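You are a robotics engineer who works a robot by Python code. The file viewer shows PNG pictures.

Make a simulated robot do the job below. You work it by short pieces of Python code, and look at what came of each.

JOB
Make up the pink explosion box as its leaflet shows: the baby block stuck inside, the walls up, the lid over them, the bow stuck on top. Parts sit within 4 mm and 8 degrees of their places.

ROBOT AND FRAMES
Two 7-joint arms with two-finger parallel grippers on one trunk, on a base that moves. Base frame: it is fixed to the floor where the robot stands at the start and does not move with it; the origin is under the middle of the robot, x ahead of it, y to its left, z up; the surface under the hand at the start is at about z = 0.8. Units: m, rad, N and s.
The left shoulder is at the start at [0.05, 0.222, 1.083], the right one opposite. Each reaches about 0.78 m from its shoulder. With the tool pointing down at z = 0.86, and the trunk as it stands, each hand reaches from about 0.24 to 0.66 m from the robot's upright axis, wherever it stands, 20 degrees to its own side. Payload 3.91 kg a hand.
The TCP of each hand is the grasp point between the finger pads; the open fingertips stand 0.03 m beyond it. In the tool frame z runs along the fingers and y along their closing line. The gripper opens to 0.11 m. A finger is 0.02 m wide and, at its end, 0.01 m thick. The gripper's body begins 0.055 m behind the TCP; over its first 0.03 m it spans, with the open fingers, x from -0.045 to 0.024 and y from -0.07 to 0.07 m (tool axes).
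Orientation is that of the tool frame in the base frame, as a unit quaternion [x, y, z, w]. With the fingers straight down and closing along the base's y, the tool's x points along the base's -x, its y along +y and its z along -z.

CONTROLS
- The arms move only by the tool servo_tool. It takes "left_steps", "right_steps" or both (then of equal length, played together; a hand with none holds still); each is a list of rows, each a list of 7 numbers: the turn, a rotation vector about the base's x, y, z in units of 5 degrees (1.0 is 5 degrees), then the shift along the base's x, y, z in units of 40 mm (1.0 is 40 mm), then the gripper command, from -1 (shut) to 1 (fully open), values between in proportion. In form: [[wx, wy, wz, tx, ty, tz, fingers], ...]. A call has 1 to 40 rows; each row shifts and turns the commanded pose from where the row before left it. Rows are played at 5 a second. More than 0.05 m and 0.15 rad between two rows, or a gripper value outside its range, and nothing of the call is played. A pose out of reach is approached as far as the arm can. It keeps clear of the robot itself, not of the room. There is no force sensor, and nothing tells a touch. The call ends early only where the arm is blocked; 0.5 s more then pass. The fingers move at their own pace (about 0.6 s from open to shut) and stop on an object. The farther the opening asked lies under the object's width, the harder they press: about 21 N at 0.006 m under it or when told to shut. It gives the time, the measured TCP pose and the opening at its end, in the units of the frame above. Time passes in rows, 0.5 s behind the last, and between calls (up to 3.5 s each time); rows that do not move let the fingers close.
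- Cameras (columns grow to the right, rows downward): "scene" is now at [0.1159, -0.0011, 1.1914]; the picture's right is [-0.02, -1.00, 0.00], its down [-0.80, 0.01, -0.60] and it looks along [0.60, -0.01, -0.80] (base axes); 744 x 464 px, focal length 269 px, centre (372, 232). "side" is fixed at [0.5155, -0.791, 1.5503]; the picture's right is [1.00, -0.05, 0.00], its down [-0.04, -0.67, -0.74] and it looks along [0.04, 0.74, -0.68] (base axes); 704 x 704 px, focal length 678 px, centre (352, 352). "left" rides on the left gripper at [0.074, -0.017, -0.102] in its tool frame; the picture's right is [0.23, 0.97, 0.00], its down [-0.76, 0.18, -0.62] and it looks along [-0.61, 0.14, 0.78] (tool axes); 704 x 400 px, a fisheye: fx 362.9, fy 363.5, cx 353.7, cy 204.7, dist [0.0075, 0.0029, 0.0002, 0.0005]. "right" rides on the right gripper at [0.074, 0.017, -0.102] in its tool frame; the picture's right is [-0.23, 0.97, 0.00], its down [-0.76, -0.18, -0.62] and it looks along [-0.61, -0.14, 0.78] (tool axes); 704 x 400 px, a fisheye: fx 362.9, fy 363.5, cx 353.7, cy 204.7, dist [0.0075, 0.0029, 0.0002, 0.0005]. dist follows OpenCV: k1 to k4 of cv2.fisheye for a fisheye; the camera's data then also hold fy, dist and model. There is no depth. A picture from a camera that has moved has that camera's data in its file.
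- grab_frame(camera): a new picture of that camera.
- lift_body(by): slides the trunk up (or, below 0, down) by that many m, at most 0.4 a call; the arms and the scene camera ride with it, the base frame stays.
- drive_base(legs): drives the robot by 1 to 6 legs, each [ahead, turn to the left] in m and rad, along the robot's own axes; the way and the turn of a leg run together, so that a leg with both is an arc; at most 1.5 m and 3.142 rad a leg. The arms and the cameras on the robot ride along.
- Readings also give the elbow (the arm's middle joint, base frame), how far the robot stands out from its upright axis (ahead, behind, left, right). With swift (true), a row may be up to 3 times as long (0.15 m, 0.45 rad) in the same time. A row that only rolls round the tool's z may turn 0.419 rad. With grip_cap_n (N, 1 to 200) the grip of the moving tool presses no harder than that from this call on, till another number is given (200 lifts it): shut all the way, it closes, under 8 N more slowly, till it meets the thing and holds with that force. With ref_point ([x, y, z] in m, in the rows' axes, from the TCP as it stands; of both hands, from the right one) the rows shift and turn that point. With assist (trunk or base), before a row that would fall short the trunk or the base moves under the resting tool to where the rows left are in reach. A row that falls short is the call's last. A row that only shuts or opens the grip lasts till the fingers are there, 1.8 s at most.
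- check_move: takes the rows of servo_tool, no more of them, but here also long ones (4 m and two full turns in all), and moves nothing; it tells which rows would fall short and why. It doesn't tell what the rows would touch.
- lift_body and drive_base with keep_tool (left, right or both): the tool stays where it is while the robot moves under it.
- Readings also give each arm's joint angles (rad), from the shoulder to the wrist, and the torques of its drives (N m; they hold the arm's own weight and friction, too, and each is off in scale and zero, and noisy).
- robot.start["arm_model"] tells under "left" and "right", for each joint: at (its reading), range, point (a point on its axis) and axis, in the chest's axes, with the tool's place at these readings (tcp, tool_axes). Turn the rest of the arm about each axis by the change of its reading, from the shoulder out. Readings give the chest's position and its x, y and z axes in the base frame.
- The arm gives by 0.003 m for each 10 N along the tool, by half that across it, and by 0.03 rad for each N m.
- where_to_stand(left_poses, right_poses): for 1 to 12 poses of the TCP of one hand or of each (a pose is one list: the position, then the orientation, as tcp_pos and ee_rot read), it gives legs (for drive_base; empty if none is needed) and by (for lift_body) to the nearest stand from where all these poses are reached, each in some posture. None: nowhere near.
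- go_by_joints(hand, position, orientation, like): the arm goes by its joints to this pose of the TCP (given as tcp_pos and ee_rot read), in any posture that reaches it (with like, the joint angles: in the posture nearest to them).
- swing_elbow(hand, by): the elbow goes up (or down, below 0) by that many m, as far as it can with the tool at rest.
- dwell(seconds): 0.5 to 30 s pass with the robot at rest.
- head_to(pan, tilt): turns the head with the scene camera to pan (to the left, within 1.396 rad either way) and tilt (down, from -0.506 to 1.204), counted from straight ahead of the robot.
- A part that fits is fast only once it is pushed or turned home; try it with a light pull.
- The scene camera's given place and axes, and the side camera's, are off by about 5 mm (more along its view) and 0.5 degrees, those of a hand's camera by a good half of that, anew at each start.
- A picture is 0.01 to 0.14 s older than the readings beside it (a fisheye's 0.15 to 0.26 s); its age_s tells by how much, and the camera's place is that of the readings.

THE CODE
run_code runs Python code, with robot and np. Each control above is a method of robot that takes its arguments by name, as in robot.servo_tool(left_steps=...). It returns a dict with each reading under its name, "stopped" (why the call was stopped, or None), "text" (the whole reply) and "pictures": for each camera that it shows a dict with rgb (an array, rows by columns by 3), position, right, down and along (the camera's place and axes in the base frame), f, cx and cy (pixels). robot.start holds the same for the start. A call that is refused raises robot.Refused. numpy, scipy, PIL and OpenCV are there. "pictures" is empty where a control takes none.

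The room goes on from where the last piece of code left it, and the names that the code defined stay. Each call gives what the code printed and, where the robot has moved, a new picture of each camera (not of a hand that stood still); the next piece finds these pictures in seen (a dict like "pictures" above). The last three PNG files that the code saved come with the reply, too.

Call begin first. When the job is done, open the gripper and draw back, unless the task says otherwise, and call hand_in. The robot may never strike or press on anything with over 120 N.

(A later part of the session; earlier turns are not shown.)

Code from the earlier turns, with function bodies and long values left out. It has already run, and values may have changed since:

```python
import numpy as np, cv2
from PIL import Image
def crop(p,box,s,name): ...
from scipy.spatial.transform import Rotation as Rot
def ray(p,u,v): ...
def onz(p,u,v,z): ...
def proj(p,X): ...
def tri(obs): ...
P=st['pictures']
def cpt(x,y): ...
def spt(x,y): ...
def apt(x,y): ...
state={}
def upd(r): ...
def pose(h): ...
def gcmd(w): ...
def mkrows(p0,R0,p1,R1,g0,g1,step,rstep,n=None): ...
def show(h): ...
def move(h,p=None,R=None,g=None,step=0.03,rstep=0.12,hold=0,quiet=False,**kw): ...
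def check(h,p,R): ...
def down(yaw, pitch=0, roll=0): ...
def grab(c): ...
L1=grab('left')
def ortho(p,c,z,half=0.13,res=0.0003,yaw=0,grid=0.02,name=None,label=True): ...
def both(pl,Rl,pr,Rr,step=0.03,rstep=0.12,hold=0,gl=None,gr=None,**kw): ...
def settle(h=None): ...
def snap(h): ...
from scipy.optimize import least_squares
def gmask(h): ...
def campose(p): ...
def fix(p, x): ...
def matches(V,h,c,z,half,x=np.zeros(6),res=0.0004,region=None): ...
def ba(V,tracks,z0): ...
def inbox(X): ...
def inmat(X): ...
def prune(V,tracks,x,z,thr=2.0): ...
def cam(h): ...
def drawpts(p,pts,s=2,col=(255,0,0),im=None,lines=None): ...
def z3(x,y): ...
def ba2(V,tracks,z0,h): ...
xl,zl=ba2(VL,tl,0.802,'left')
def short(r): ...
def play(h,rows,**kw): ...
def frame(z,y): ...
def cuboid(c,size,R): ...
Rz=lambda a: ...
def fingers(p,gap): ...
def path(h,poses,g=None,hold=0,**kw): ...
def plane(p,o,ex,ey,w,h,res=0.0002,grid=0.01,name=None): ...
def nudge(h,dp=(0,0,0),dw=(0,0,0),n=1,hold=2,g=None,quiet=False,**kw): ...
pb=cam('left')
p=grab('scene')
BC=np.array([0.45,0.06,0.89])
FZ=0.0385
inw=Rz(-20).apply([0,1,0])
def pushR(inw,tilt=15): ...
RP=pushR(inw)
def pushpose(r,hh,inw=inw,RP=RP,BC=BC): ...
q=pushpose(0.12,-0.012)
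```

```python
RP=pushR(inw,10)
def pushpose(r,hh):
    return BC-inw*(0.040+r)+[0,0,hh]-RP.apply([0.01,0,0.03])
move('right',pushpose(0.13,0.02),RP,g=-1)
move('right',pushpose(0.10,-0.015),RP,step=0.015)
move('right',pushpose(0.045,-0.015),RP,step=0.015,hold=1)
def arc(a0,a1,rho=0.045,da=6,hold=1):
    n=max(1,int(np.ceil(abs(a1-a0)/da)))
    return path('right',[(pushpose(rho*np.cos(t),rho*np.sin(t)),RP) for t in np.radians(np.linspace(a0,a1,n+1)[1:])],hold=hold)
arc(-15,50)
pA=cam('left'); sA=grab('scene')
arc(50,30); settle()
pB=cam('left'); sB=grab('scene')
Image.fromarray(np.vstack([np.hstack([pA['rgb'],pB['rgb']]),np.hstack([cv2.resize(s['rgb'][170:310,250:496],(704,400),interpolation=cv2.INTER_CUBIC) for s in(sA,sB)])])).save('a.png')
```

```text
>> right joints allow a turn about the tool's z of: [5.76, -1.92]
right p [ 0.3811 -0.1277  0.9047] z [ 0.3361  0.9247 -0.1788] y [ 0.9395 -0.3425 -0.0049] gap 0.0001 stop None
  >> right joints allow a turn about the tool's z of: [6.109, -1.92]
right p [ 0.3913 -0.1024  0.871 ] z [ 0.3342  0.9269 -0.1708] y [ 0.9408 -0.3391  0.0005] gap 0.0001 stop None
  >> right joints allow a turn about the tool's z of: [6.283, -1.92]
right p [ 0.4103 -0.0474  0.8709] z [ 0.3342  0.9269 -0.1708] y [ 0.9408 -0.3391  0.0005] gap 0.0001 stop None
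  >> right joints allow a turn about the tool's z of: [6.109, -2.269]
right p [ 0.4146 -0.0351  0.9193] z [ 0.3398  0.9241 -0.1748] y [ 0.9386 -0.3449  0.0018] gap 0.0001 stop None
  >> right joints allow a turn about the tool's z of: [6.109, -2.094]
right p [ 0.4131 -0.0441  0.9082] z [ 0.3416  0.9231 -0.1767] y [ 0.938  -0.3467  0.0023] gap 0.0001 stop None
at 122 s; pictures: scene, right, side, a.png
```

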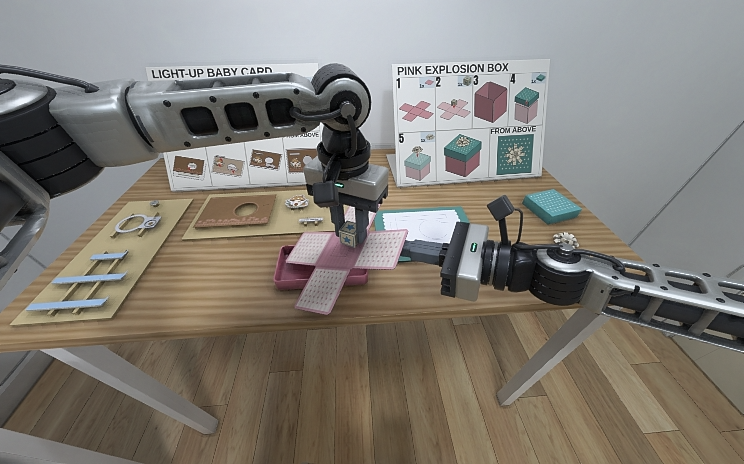

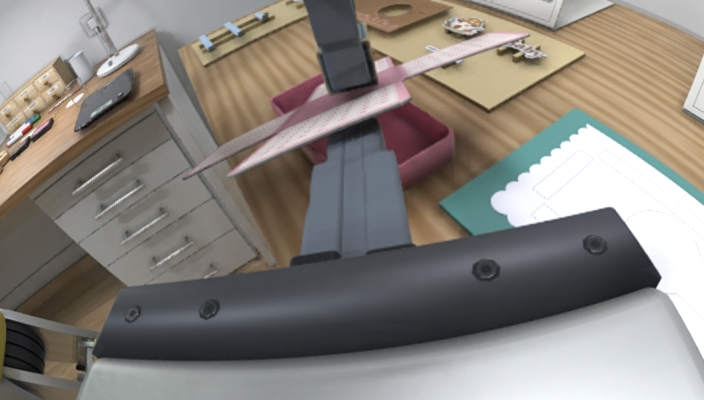

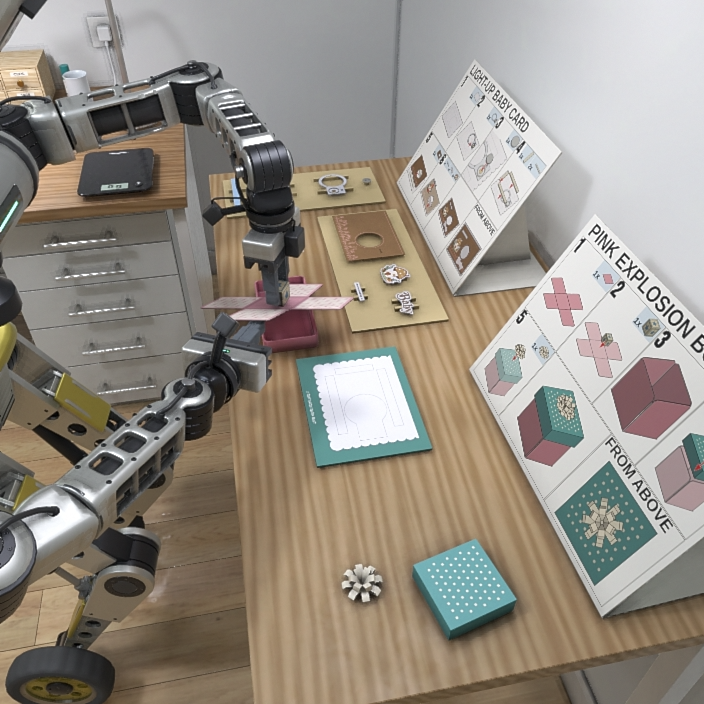

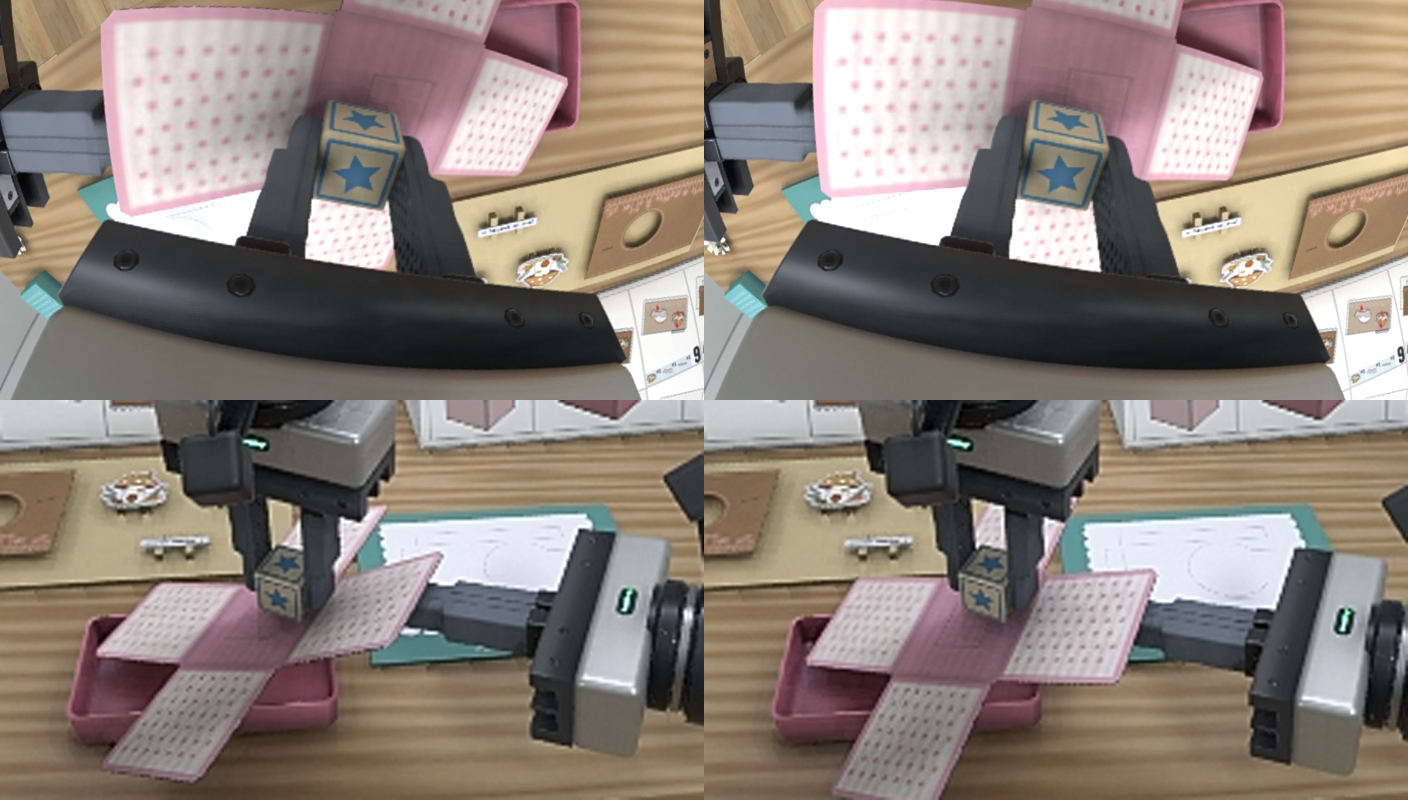

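```python
pR=cam('right'); sS=grab('side')
Image.fromarray(cv2.resize(pB['rgb'],None,fx=2,fy=2,interpolation=cv2.INTER_CUBIC)).save('a.png')
crop(pR,(160,0,560,250),4,'b.png')
crop(sS,(190,260,370,370),8,'c.png')
print(state['text'])
```

```text
t: 121.8
left_tcp_pos: [0.4484, 0.0581, 0.9282]
left_ee_rot: [0.175, 0.985, -0.001, 0.0]
left_finger_gap: 0.029
left_joint angles: [1.677, 0.407, -1.604, 1.623, -1.471, 1.573, -2.278]
left_joint torques: [12.51, 0.1, 6.04, -1.93, 0.15, -0.12, 0.11]
left_elbow: [0.3267, 0.324, 1.1158]
right_tcp_pos: [0.4131, -0.044, 0.9084]
right_ee_rot: [0.628, 0.44, 0.527, -0.367]
right_finger_gap: 0.0001
right_joint angles: [1.086, 1.005, -1.527, 2.079, -0.311, 0.11, -1.693]
right_joint torques: [9.64, 3.63, 6.24, 1.67, -0.06, 0.19, -0.11]
right_elbow: [0.2085, -0.462, 1.0063]
trunk travel left (down, up): [-0.325, 0.157]
robot x, y, heading: [-0.0036, -0.001, -0.001]
stands out: [0.496, 0.293, 0.38, 0.524]
chest position: [0.0004, 0.0004, 1.0853]
chest axes: [[1.0, 0.0, 0.0], [0.0, 1.0, 0.0], [0.0, 0.0, 1.0]]
head pan, tilt: [0.051, 0.752]
at 122 s; pictures: a.png, b.png, c.png
```

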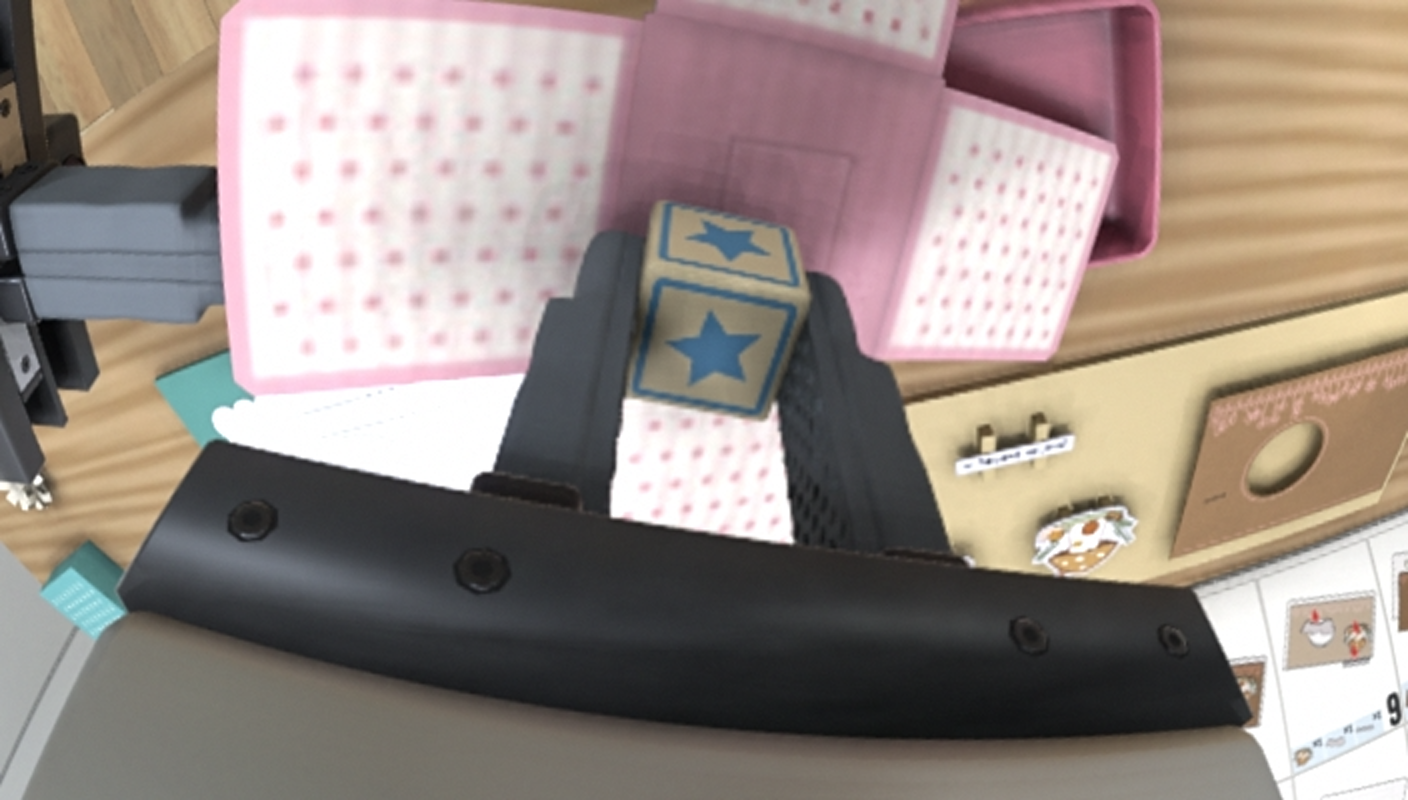

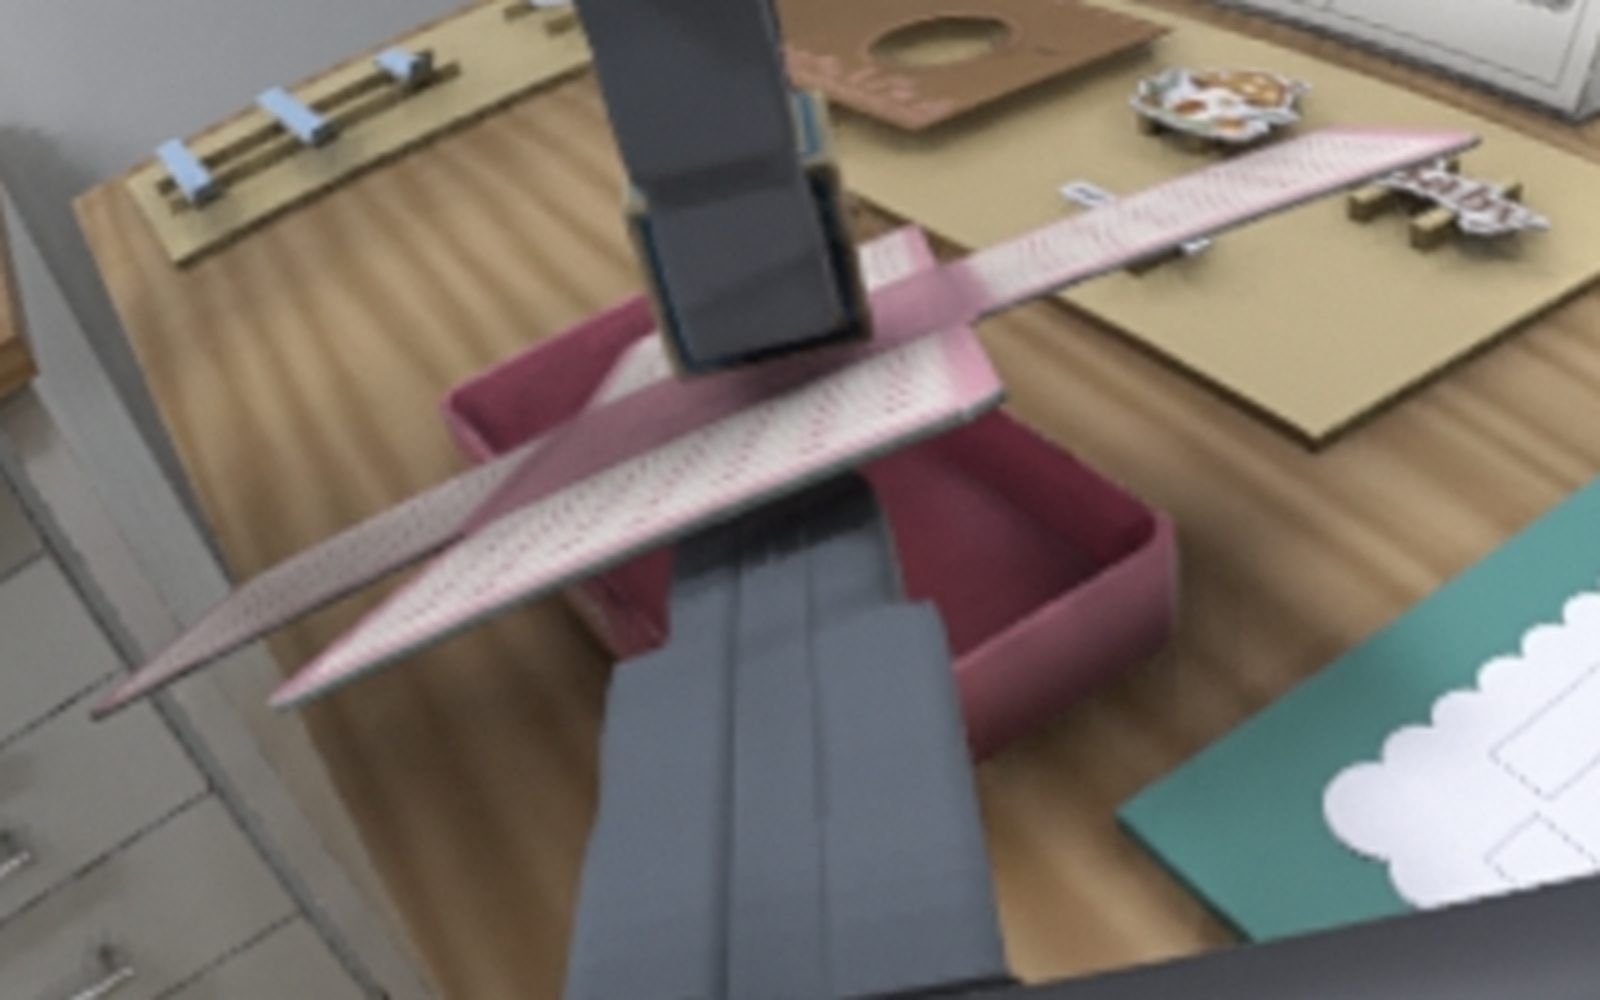

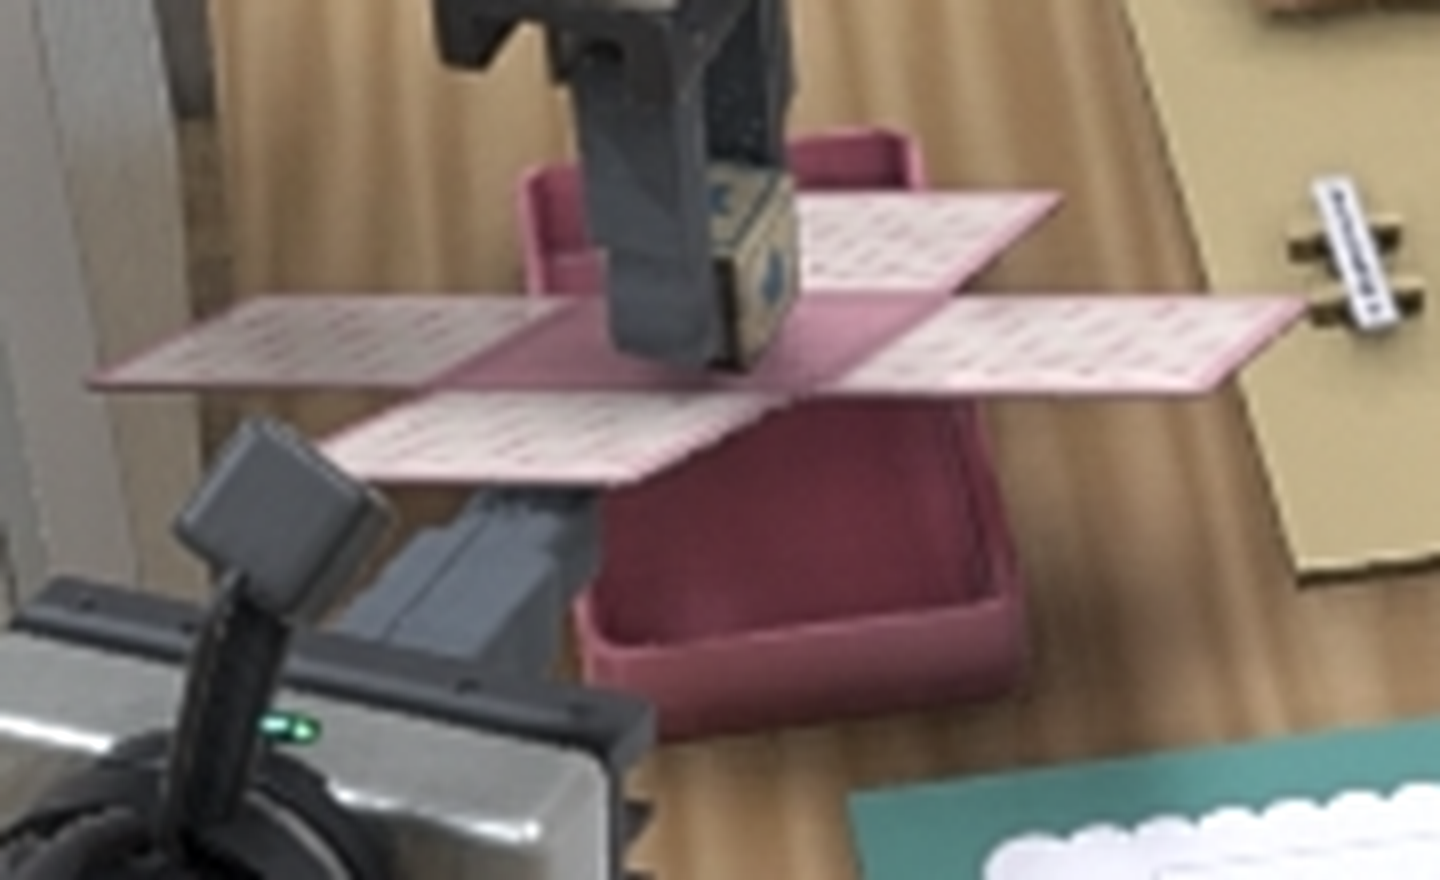

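```python
HB=0.040;WL=0.0793;WW=0.038
def wallpt(k,th,s,t):
    # wall k (0:+x,1:+y,2:-x,3:-y), s along the wall from the hinge, t across (to the left, seen from inside)
    return Rz(90*k).apply([HB+s*np.cos(th),t,s*np.sin(th)])
def boxlines(c,R,th):
    L=[]
    for k in range(4):
        q=[wallpt(k,th[k],s,t) for s,t in((0,-WW),(WL,-WW),(WL,WW),(0,WW))]
        q=[c+R.apply(x) for x in q]; L+=[(q[i],q[(i+1)%4]) for i in range(4)]
    return L
def z2(x,y): return ((x+.5)/2-.5,(y+.5)/2-.5)
def zr4(x,y): return (160+(x+.5)/4-.5,(y+.5)/4-.5)
obs=[(pB,z2(652,14),('b',-.039,-.039)),(pB,z2(945,82),('b',-.039,.039)),(pB,z2(870,358),('b',.039,.039)),(pB,z2(732,137),('b',-.0165,-.0165)),(pB,z2(853,158),('b',-.0165,.0165)),
(pB,z2(220,-5),(3,WL,-WW)),(pB,z2(238,395),(3,WL,WW)),(pB,z2(1120,147),(1,WL,WW)),(pB,z2(1052,360),(1,WL,-WW)),
(pR,zr4(90,715),(2,WL,WW)),(pR,zr4(265,568),(2,WL,-WW)),(pR,zr4(1485,138),(0,WL,-WW)),(pR,zr4(1325,125),(0,WL,WW)),(pR,zr4(268,705),(3,WL,-WW)),(pR,zr4(1008,395),(3,WL,WW)),(pR,zr4(915,225),(1,WL,-WW))]
def fitbox(obs,a0,prior=1e3):
    def f(a):
        R=Rot.from_rotvec(a[3:6]); r=[]
        for p,uv,(k,s,t) in obs:
            X=np.array([s,t,0]) if k=='b' else wallpt(k,a[6+k],s,t)
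            r.append(proj(p,a[:3]+R.apply(X))-uv)
        return np.concatenate(r+[(a[6:]-a0[6:])/prior])
    s=least_squares(f,a0); a=s.x
    print('c',a[:3],'ypr',Rot.from_rotvec(a[3:6]).as_euler('ZYX',degrees=True),'walls',np.degrees(a[6:]),'rms',np.sqrt(np.mean(s.fun**2)))
    return a
a0=np.r_[0.45,0.06,0.87,0,0,-0.35,0,0,0,0]
aB=fitbox(obs,a0)
R_=Rot.from_rotvec(aB[3:6])
for k in range(4): print(k,[aB[:3]+R_.apply(wallpt(k,aB[6+k],WL,t)) for t in(-WW,WW)])
T,Q=pose('left'); print('block corners in box frame',[R_.inv().apply(T+Q.apply([a*.0145,b*.0145,0.0385])-aB[:3]) for a in(-1,1) for b in(-1,1)])
T,Q=pose('right'); print('finger corners',[R_.inv().apply(T+Q.apply([.01,b*.009,0.03])-aB[:3]) for b in(-1,1)])
crop(pA,(0,0,704,400),2,'a.png')
```

```text
c [0.4447 0.0747 0.8682] ypr [-17.2244 -10.3133 -22.2139] walls [2.7821 2.6203 1.326  5.4324] rms 1.5093776970541277
0 [array([0.5437, 0.0088, 0.9072]), array([0.5695, 0.0744, 0.8789])]
1 [array([0.5207, 0.1682, 0.8339]), array([0.4493, 0.1903, 0.8203])]
2 [array([0.3454, 0.1431, 0.8344]), array([0.3197, 0.0774, 0.8626])]
3 [array([ 0.3684, -0.0139,  0.9125]), array([ 0.4398, -0.036 ,  0.9261])]
block corners in box frame [array([ 0.0257, -0.0344,  0.0046]), array([ 0.0271, -0.0075,  0.0152]), array([-0.0028, -0.035 ,  0.0099]), array([-0.0014, -0.008 ,  0.0206])]
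finger corners [array([ 0.0056, -0.1012,  0.0068]), array([ 0.0233, -0.1008,  0.0035])]
at 122 s; pictures: a.png
```

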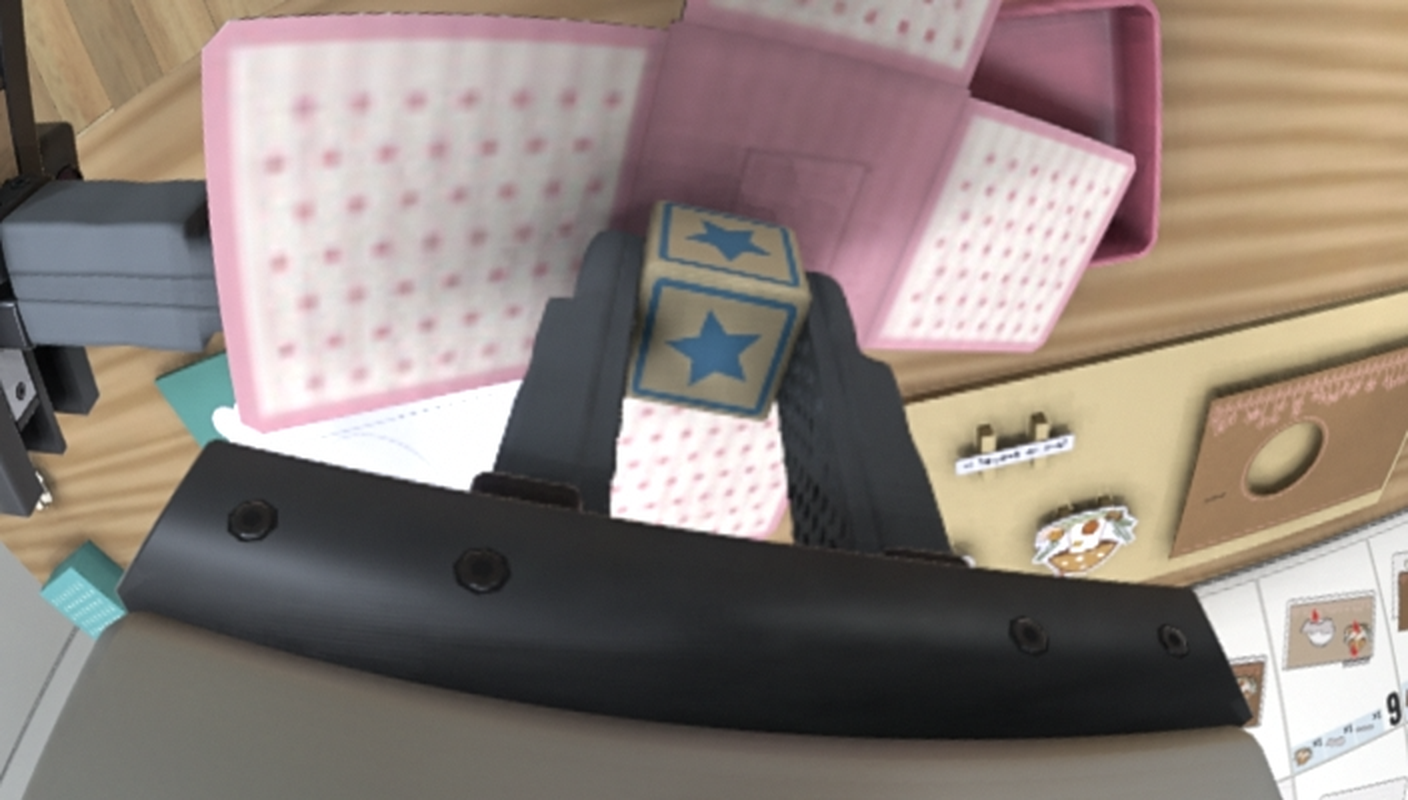

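```python
obsA=[(pA,z2(678,24),('b',-.039,-.039)),(pA,z2(968,92),('b',-.039,.039)),(pA,z2(862,347),('b',.039,.039)),(pA,z2(748,149),('b',-.0165,-.0165)),(pA,z2(868,167),('b',-.0165,.0165)),
(pA,z2(201,22),(3,WL,-WW)),(pA,z2(250,434),(3,WL,WW)),(pA,z2(1138,158),(1,WL,WW)),(pA,z2(1038,352),(1,WL,-WW)),(pA,z2(778,541),(0,WL,WW))]
aA=fitbox(obsA,aB,prior=1)
R_=Rot.from_rotvec(aA[3:6])
for k in range(4): print(k,[aA[:3]+R_.apply(wallpt(k,aA[6+k],WL,t)) for t in(-WW,WW)])
T,Q=pose('left'); print('block corners in box frame',[R_.inv().apply(T+Q.apply([a*.0145,b*.0145,0.0385])-aA[:3]) for a in(-1,1) for b in(-1,1)])
im=drawpts(sA,[],4,lines=boxlines(aA[:3],R_,aA[6:]))
im2=drawpts(sB,[],4,lines=boxlines(aB[:3],Rot.from_rotvec(aB[3:6]),aB[6:]))
Image.fromarray(np.hstack([im[750:1350,1050:1800],im2[750:1350,1050:1800]])).save('a.png')
for uv in [(259,203),(349,185),(353,218),(260,229)]: print('tray',onz(P['scene'],*uv,0.83))
ortho(fix(L1,xl),(0.45,0.13),0.83,half=0.14,res=0.0004,name='b.png')
```

```text
c [0.4448 0.0765 0.8718] ypr [-21.3892  -0.45   -24.8723] walls [2.0949 4.3199 1.326  9.8796] rms 0.9664549198145221
0 [array([0.5436, 0.0021, 0.8913]), array([0.5689, 0.0662, 0.8594])]
1 [array([0.5208, 0.1654, 0.8274]), array([0.4501, 0.1931, 0.8268])]
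2 [array([0.3467, 0.1527, 0.8565]), array([0.3213, 0.0886, 0.8885])]
3 [array([ 0.372 , -0.004 ,  0.9335]), array([ 0.4427, -0.0317,  0.9341])]
block corners in box frame [array([ 0.025 , -0.0347,  0.0035]), array([ 0.0244, -0.0084,  0.0156]), array([-0.004 , -0.0354,  0.0034]), array([-0.0046, -0.009 ,  0.0155])]
tray [0.4536 0.1994 0.83  ]
tray [0.498  0.0373 0.83  ]
tray [0.4155 0.0274 0.83  ]
tray [0.3939 0.1837 0.83  ]
at 122 s; pictures: a.png, b.png
```

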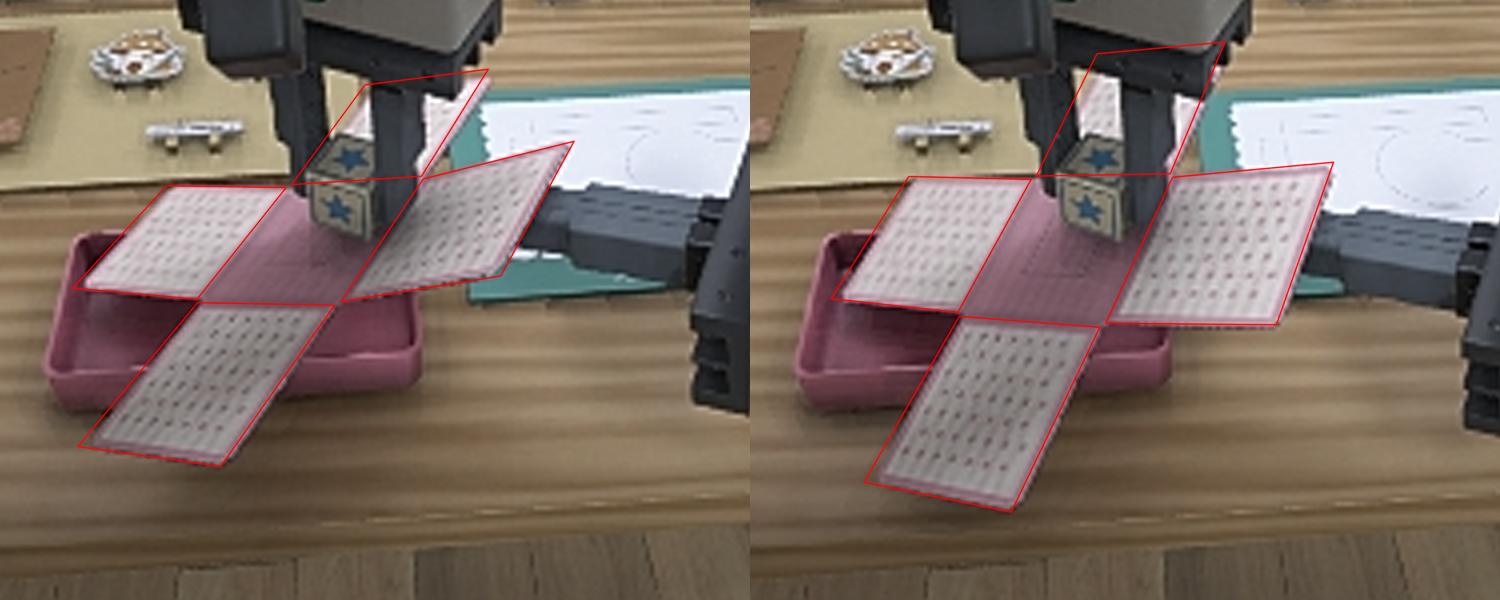

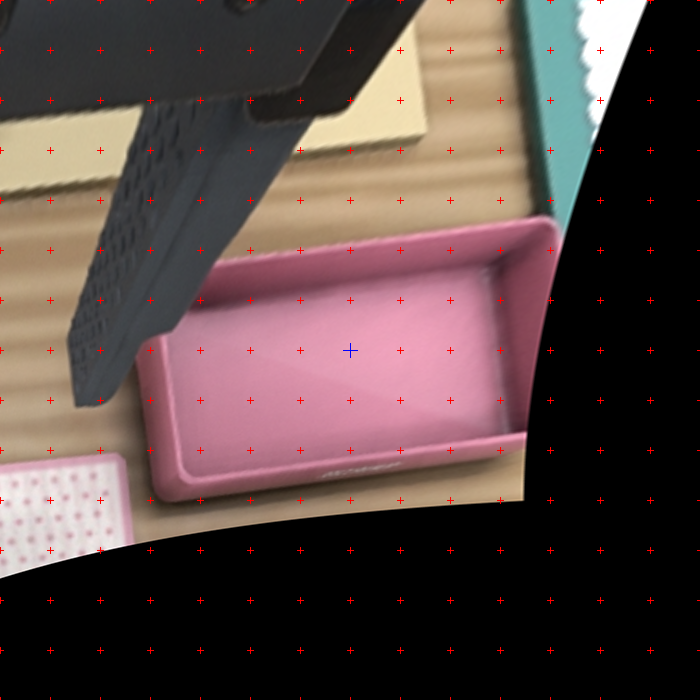

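```python
nudge('left',(0,0,0.03),n=3)
T,Q=pose('right'); tip0=T+Q.apply([0.01,0,0.03]); print(tip0)
ps=[]
tip1=tip0-inw*0.008; tip1[2]=0.845
for s in np.linspace(0,1,16)[1:]:
    Q=pushR(inw,10+15*s); ps.append((tip0+(tip1-tip0)*s-Q.apply([0.01,0,0.03]),Q))
path('right',ps,hold=2); settle()
pR=cam('right'); crop(pR,(160,0,560,250),3,'b.png')
sS=grab('side'); crop(sS,(180,260,380,390),7,'c.png')
```

```text
left p [0.45   0.0587 0.9584] z [-0.0004 -0.002  -1.    ] y [ 0.3466  0.938  -0.002 ] gap 0.029 stop None
[ 0.4237 -0.0145  0.9129]
  >> right joints allow a turn about the tool's z of: [6.283, -3.84]
right p [ 0.4096 -0.0515  0.8476] z [ 0.308   0.8547 -0.4179] y [ 0.9403 -0.3404 -0.0032] gap 0.0001 stop None
at 127 s; pictures: scene, right, left, side, b.png, c.png
```

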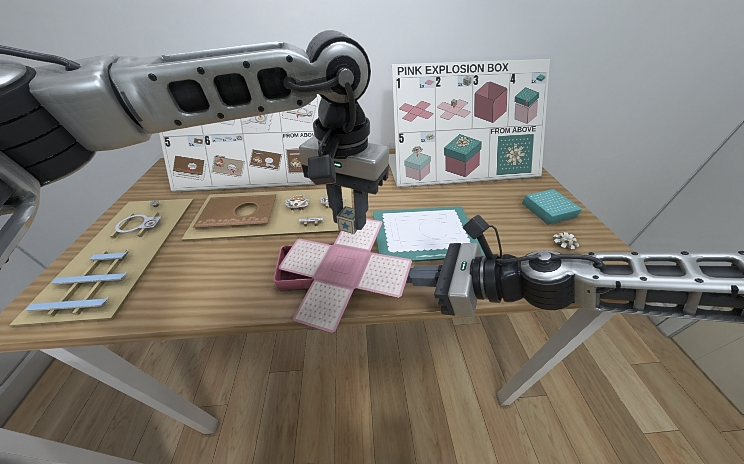

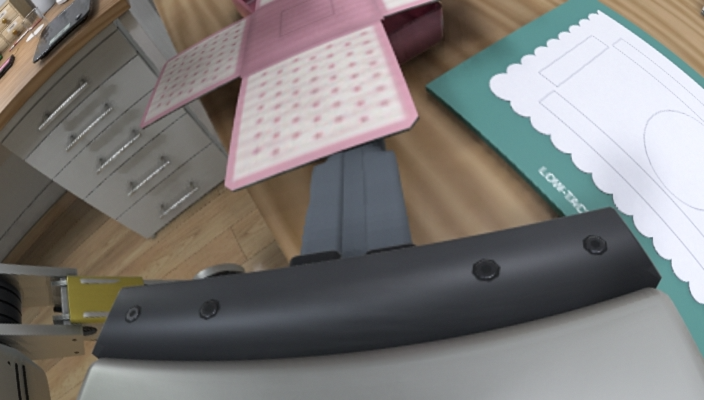

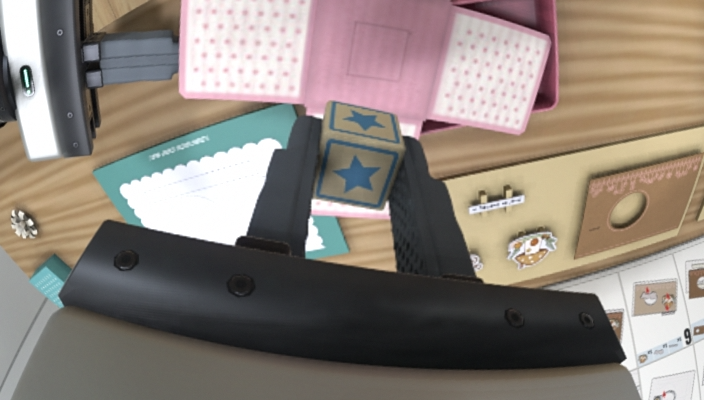

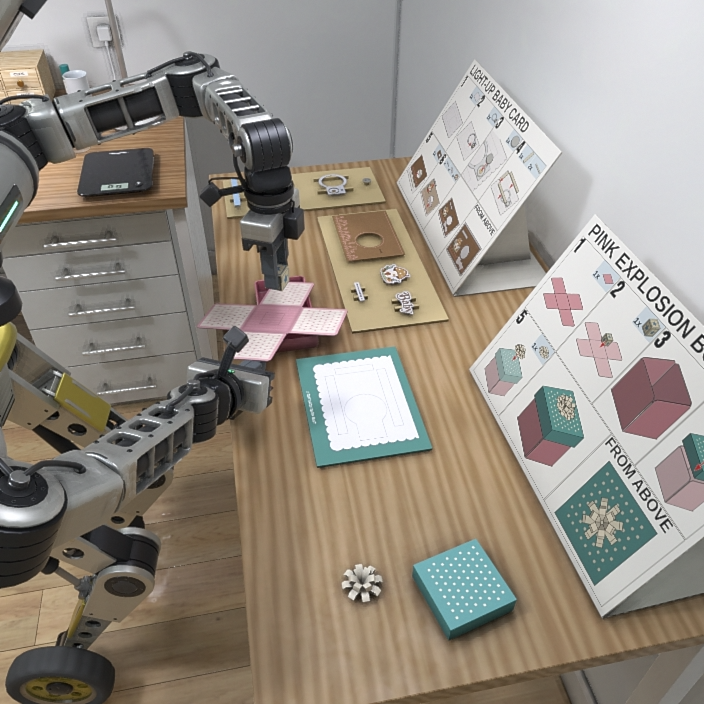

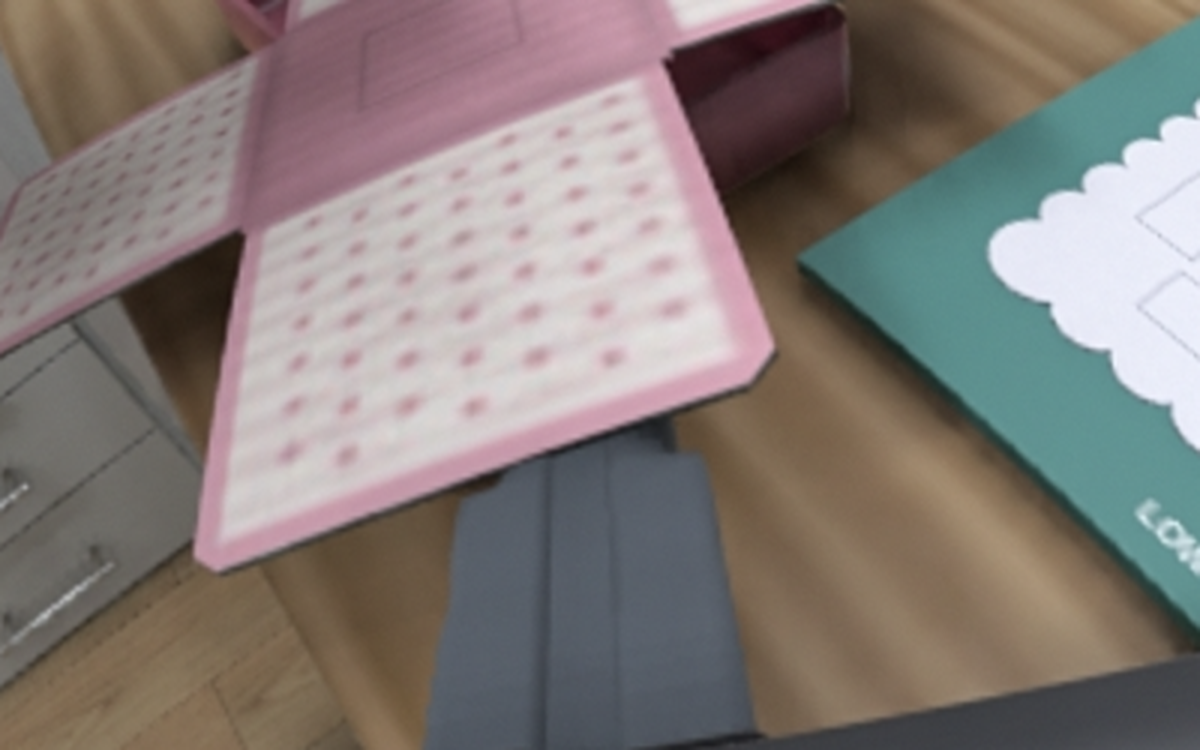

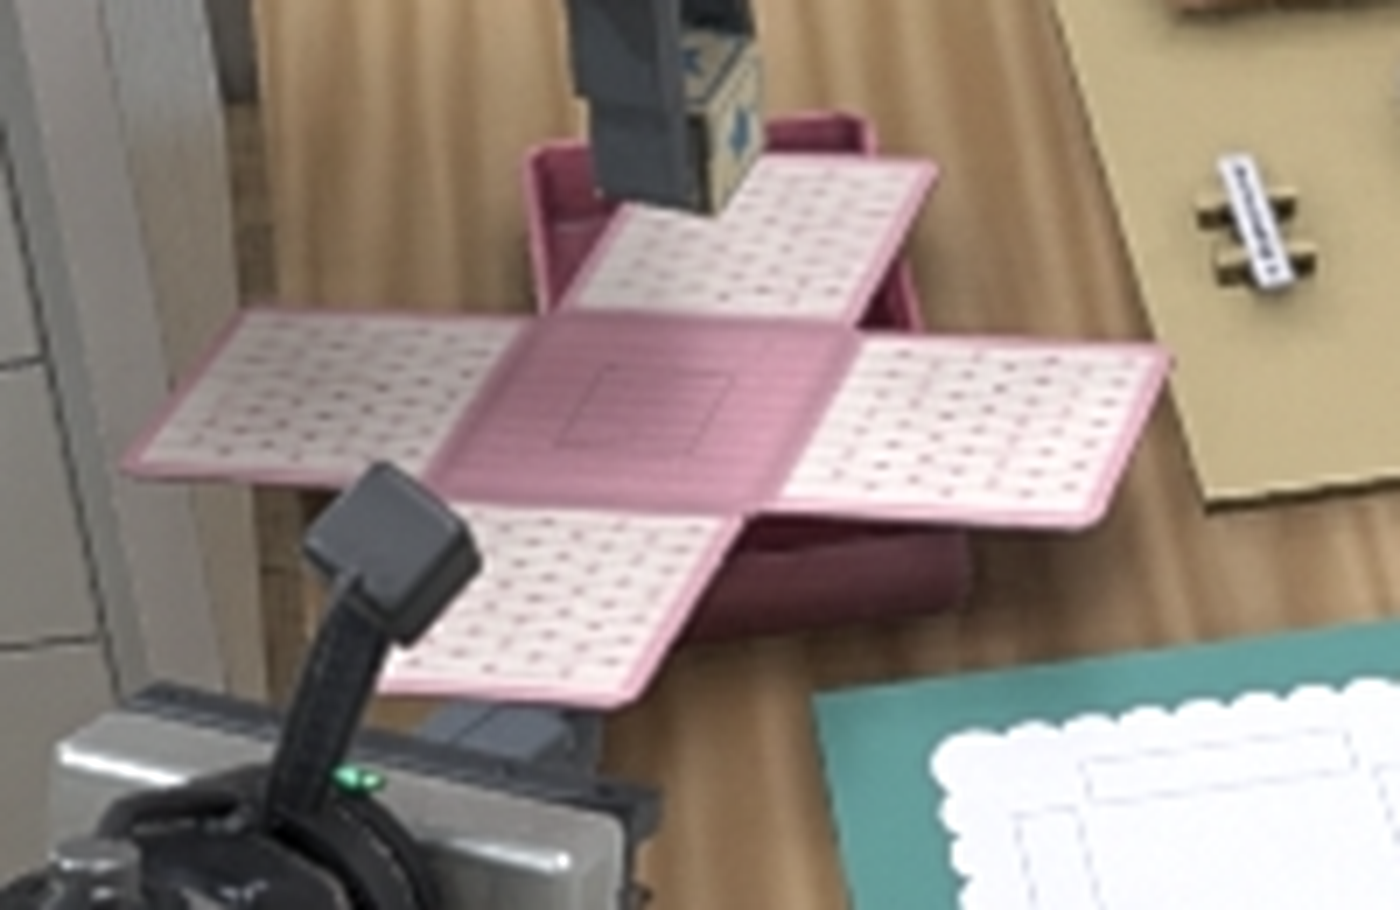

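```python
nudge('right',(0,0,-0.017),n=5); settle()
p1=cam('left')
nudge('right',-inw*0.010,n=4); settle()
p2=cam('left'); pR=cam('right')
Image.fromarray(np.vstack([p1['rgb'][:200],p2['rgb'][:200]])).resize((1408,800),Image.LANCZOS).save('a.png')
crop(pR,(160,0,560,250),3,'b.png')
```

```text
right p [ 0.4098 -0.0508  0.83  ] z [ 0.3091  0.8538 -0.4188] y [ 0.94   -0.3412 -0.0018] gap 0.0001 stop None
right p [ 0.4057 -0.061   0.8309] z [ 0.3091  0.8538 -0.4188] y [ 0.94   -0.3412 -0.0018] gap 0.0001 stop None
at 131 s; pictures: scene, right, side, a.png, b.png
```

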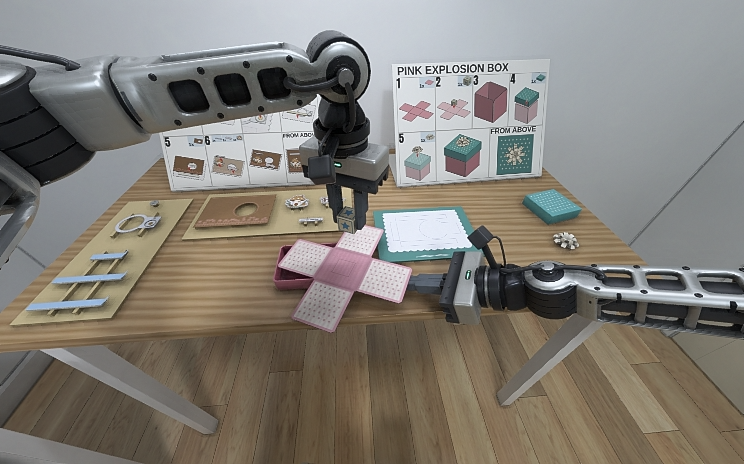

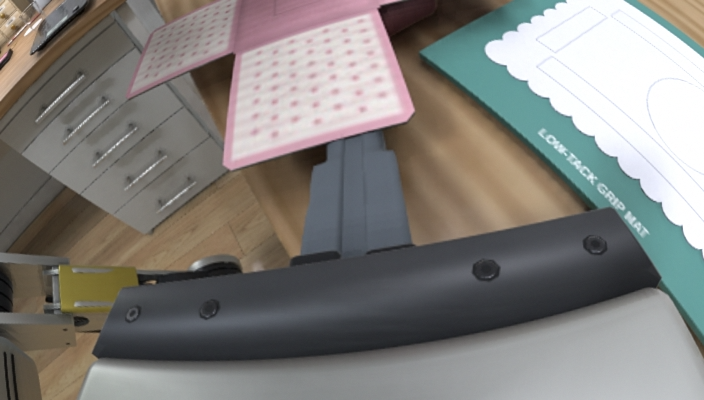

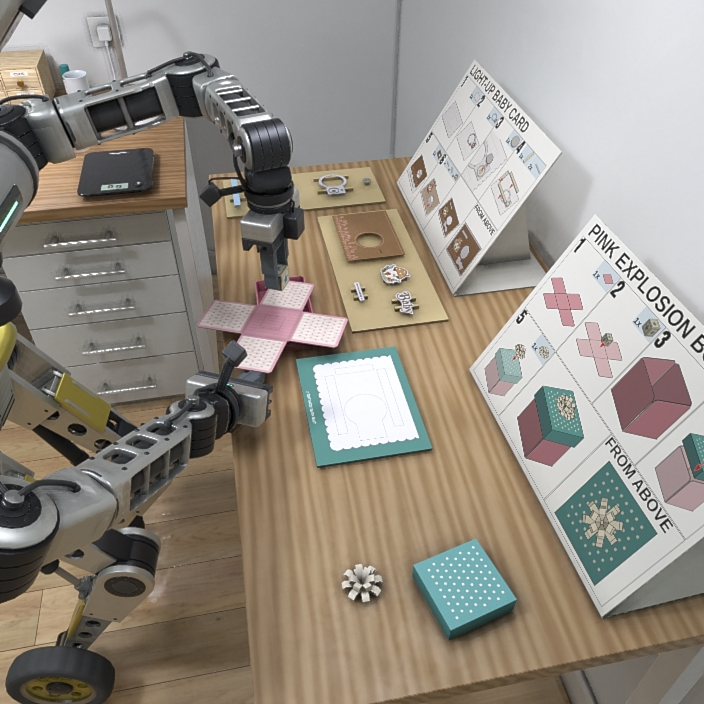

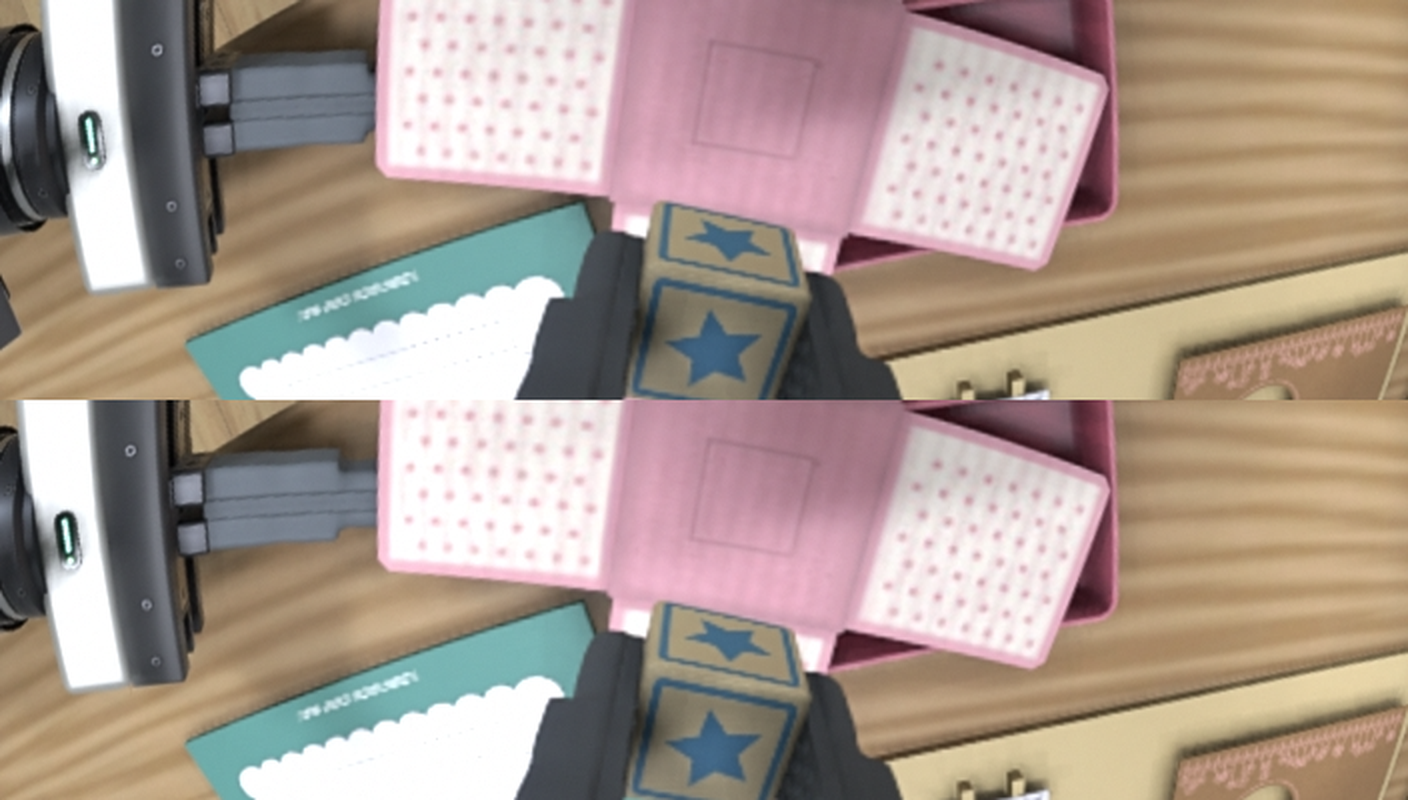

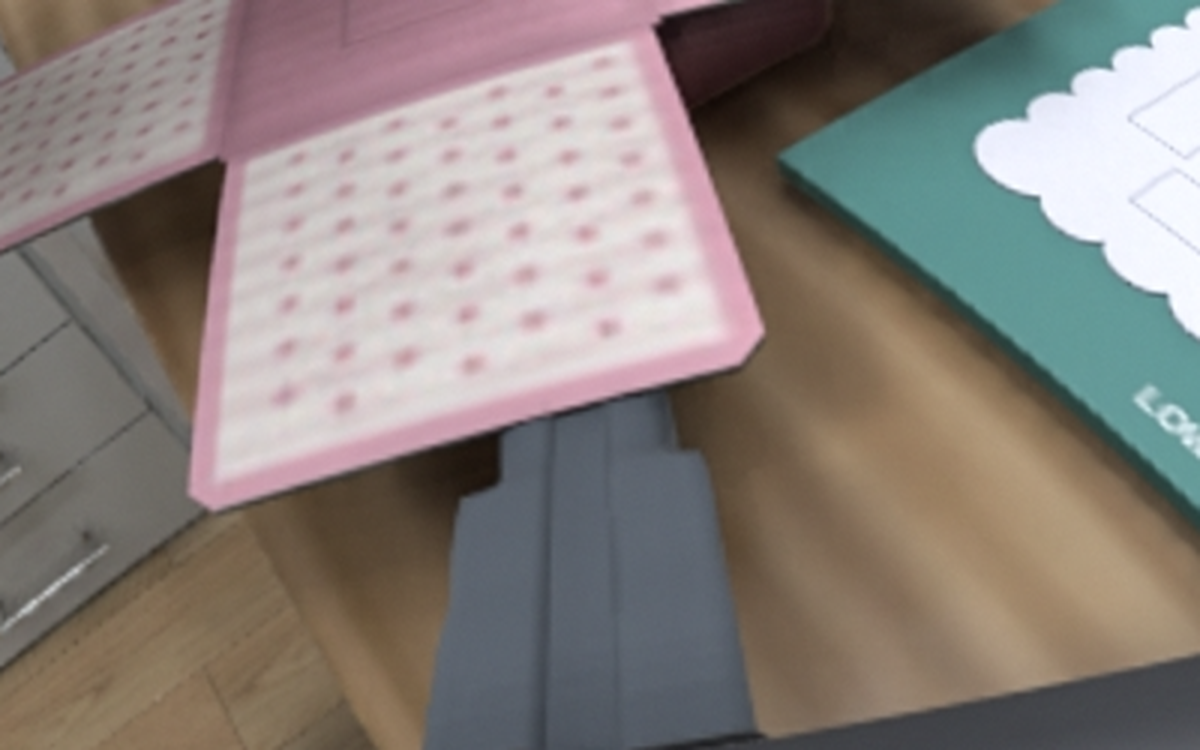

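```python
nudge('right',-inw*0.030,n=10); settle()
p1=cam('left')
nudge('right',-inw*0.04+[0,0,0.05],n=3)
nudge('left',(-0.045,0.02,0.0),n=3); settle()
p2=cam('left'); pR=cam('right')
a=ortho(p2,(0.44,0.07),0.832,half=0.14,res=0.0004,yaw=-20)
b=ortho(pR,(0.44,0.07),0.832,half=0.14,res=0.0004,yaw=-20)
Image.fromarray(np.hstack([a,b])).save('a.png')
```

```text
right p [ 0.3963 -0.0886  0.831 ] z [ 0.3091  0.8538 -0.4188] y [ 0.94   -0.3412 -0.0018] gap 0.0001 stop None
right p [ 0.3825 -0.1255  0.881 ] z [ 0.308   0.8547 -0.4179] y [ 0.9403 -0.3404 -0.0032] gap 0.0001 stop None
left p [0.4032 0.0783 0.9576] z [ 0.0016 -0.0023 -1.    ] y [ 0.3445  0.9388 -0.0016] gap 0.029 stop None
at 136 s; pictures: scene, right, left, side, a.png
```

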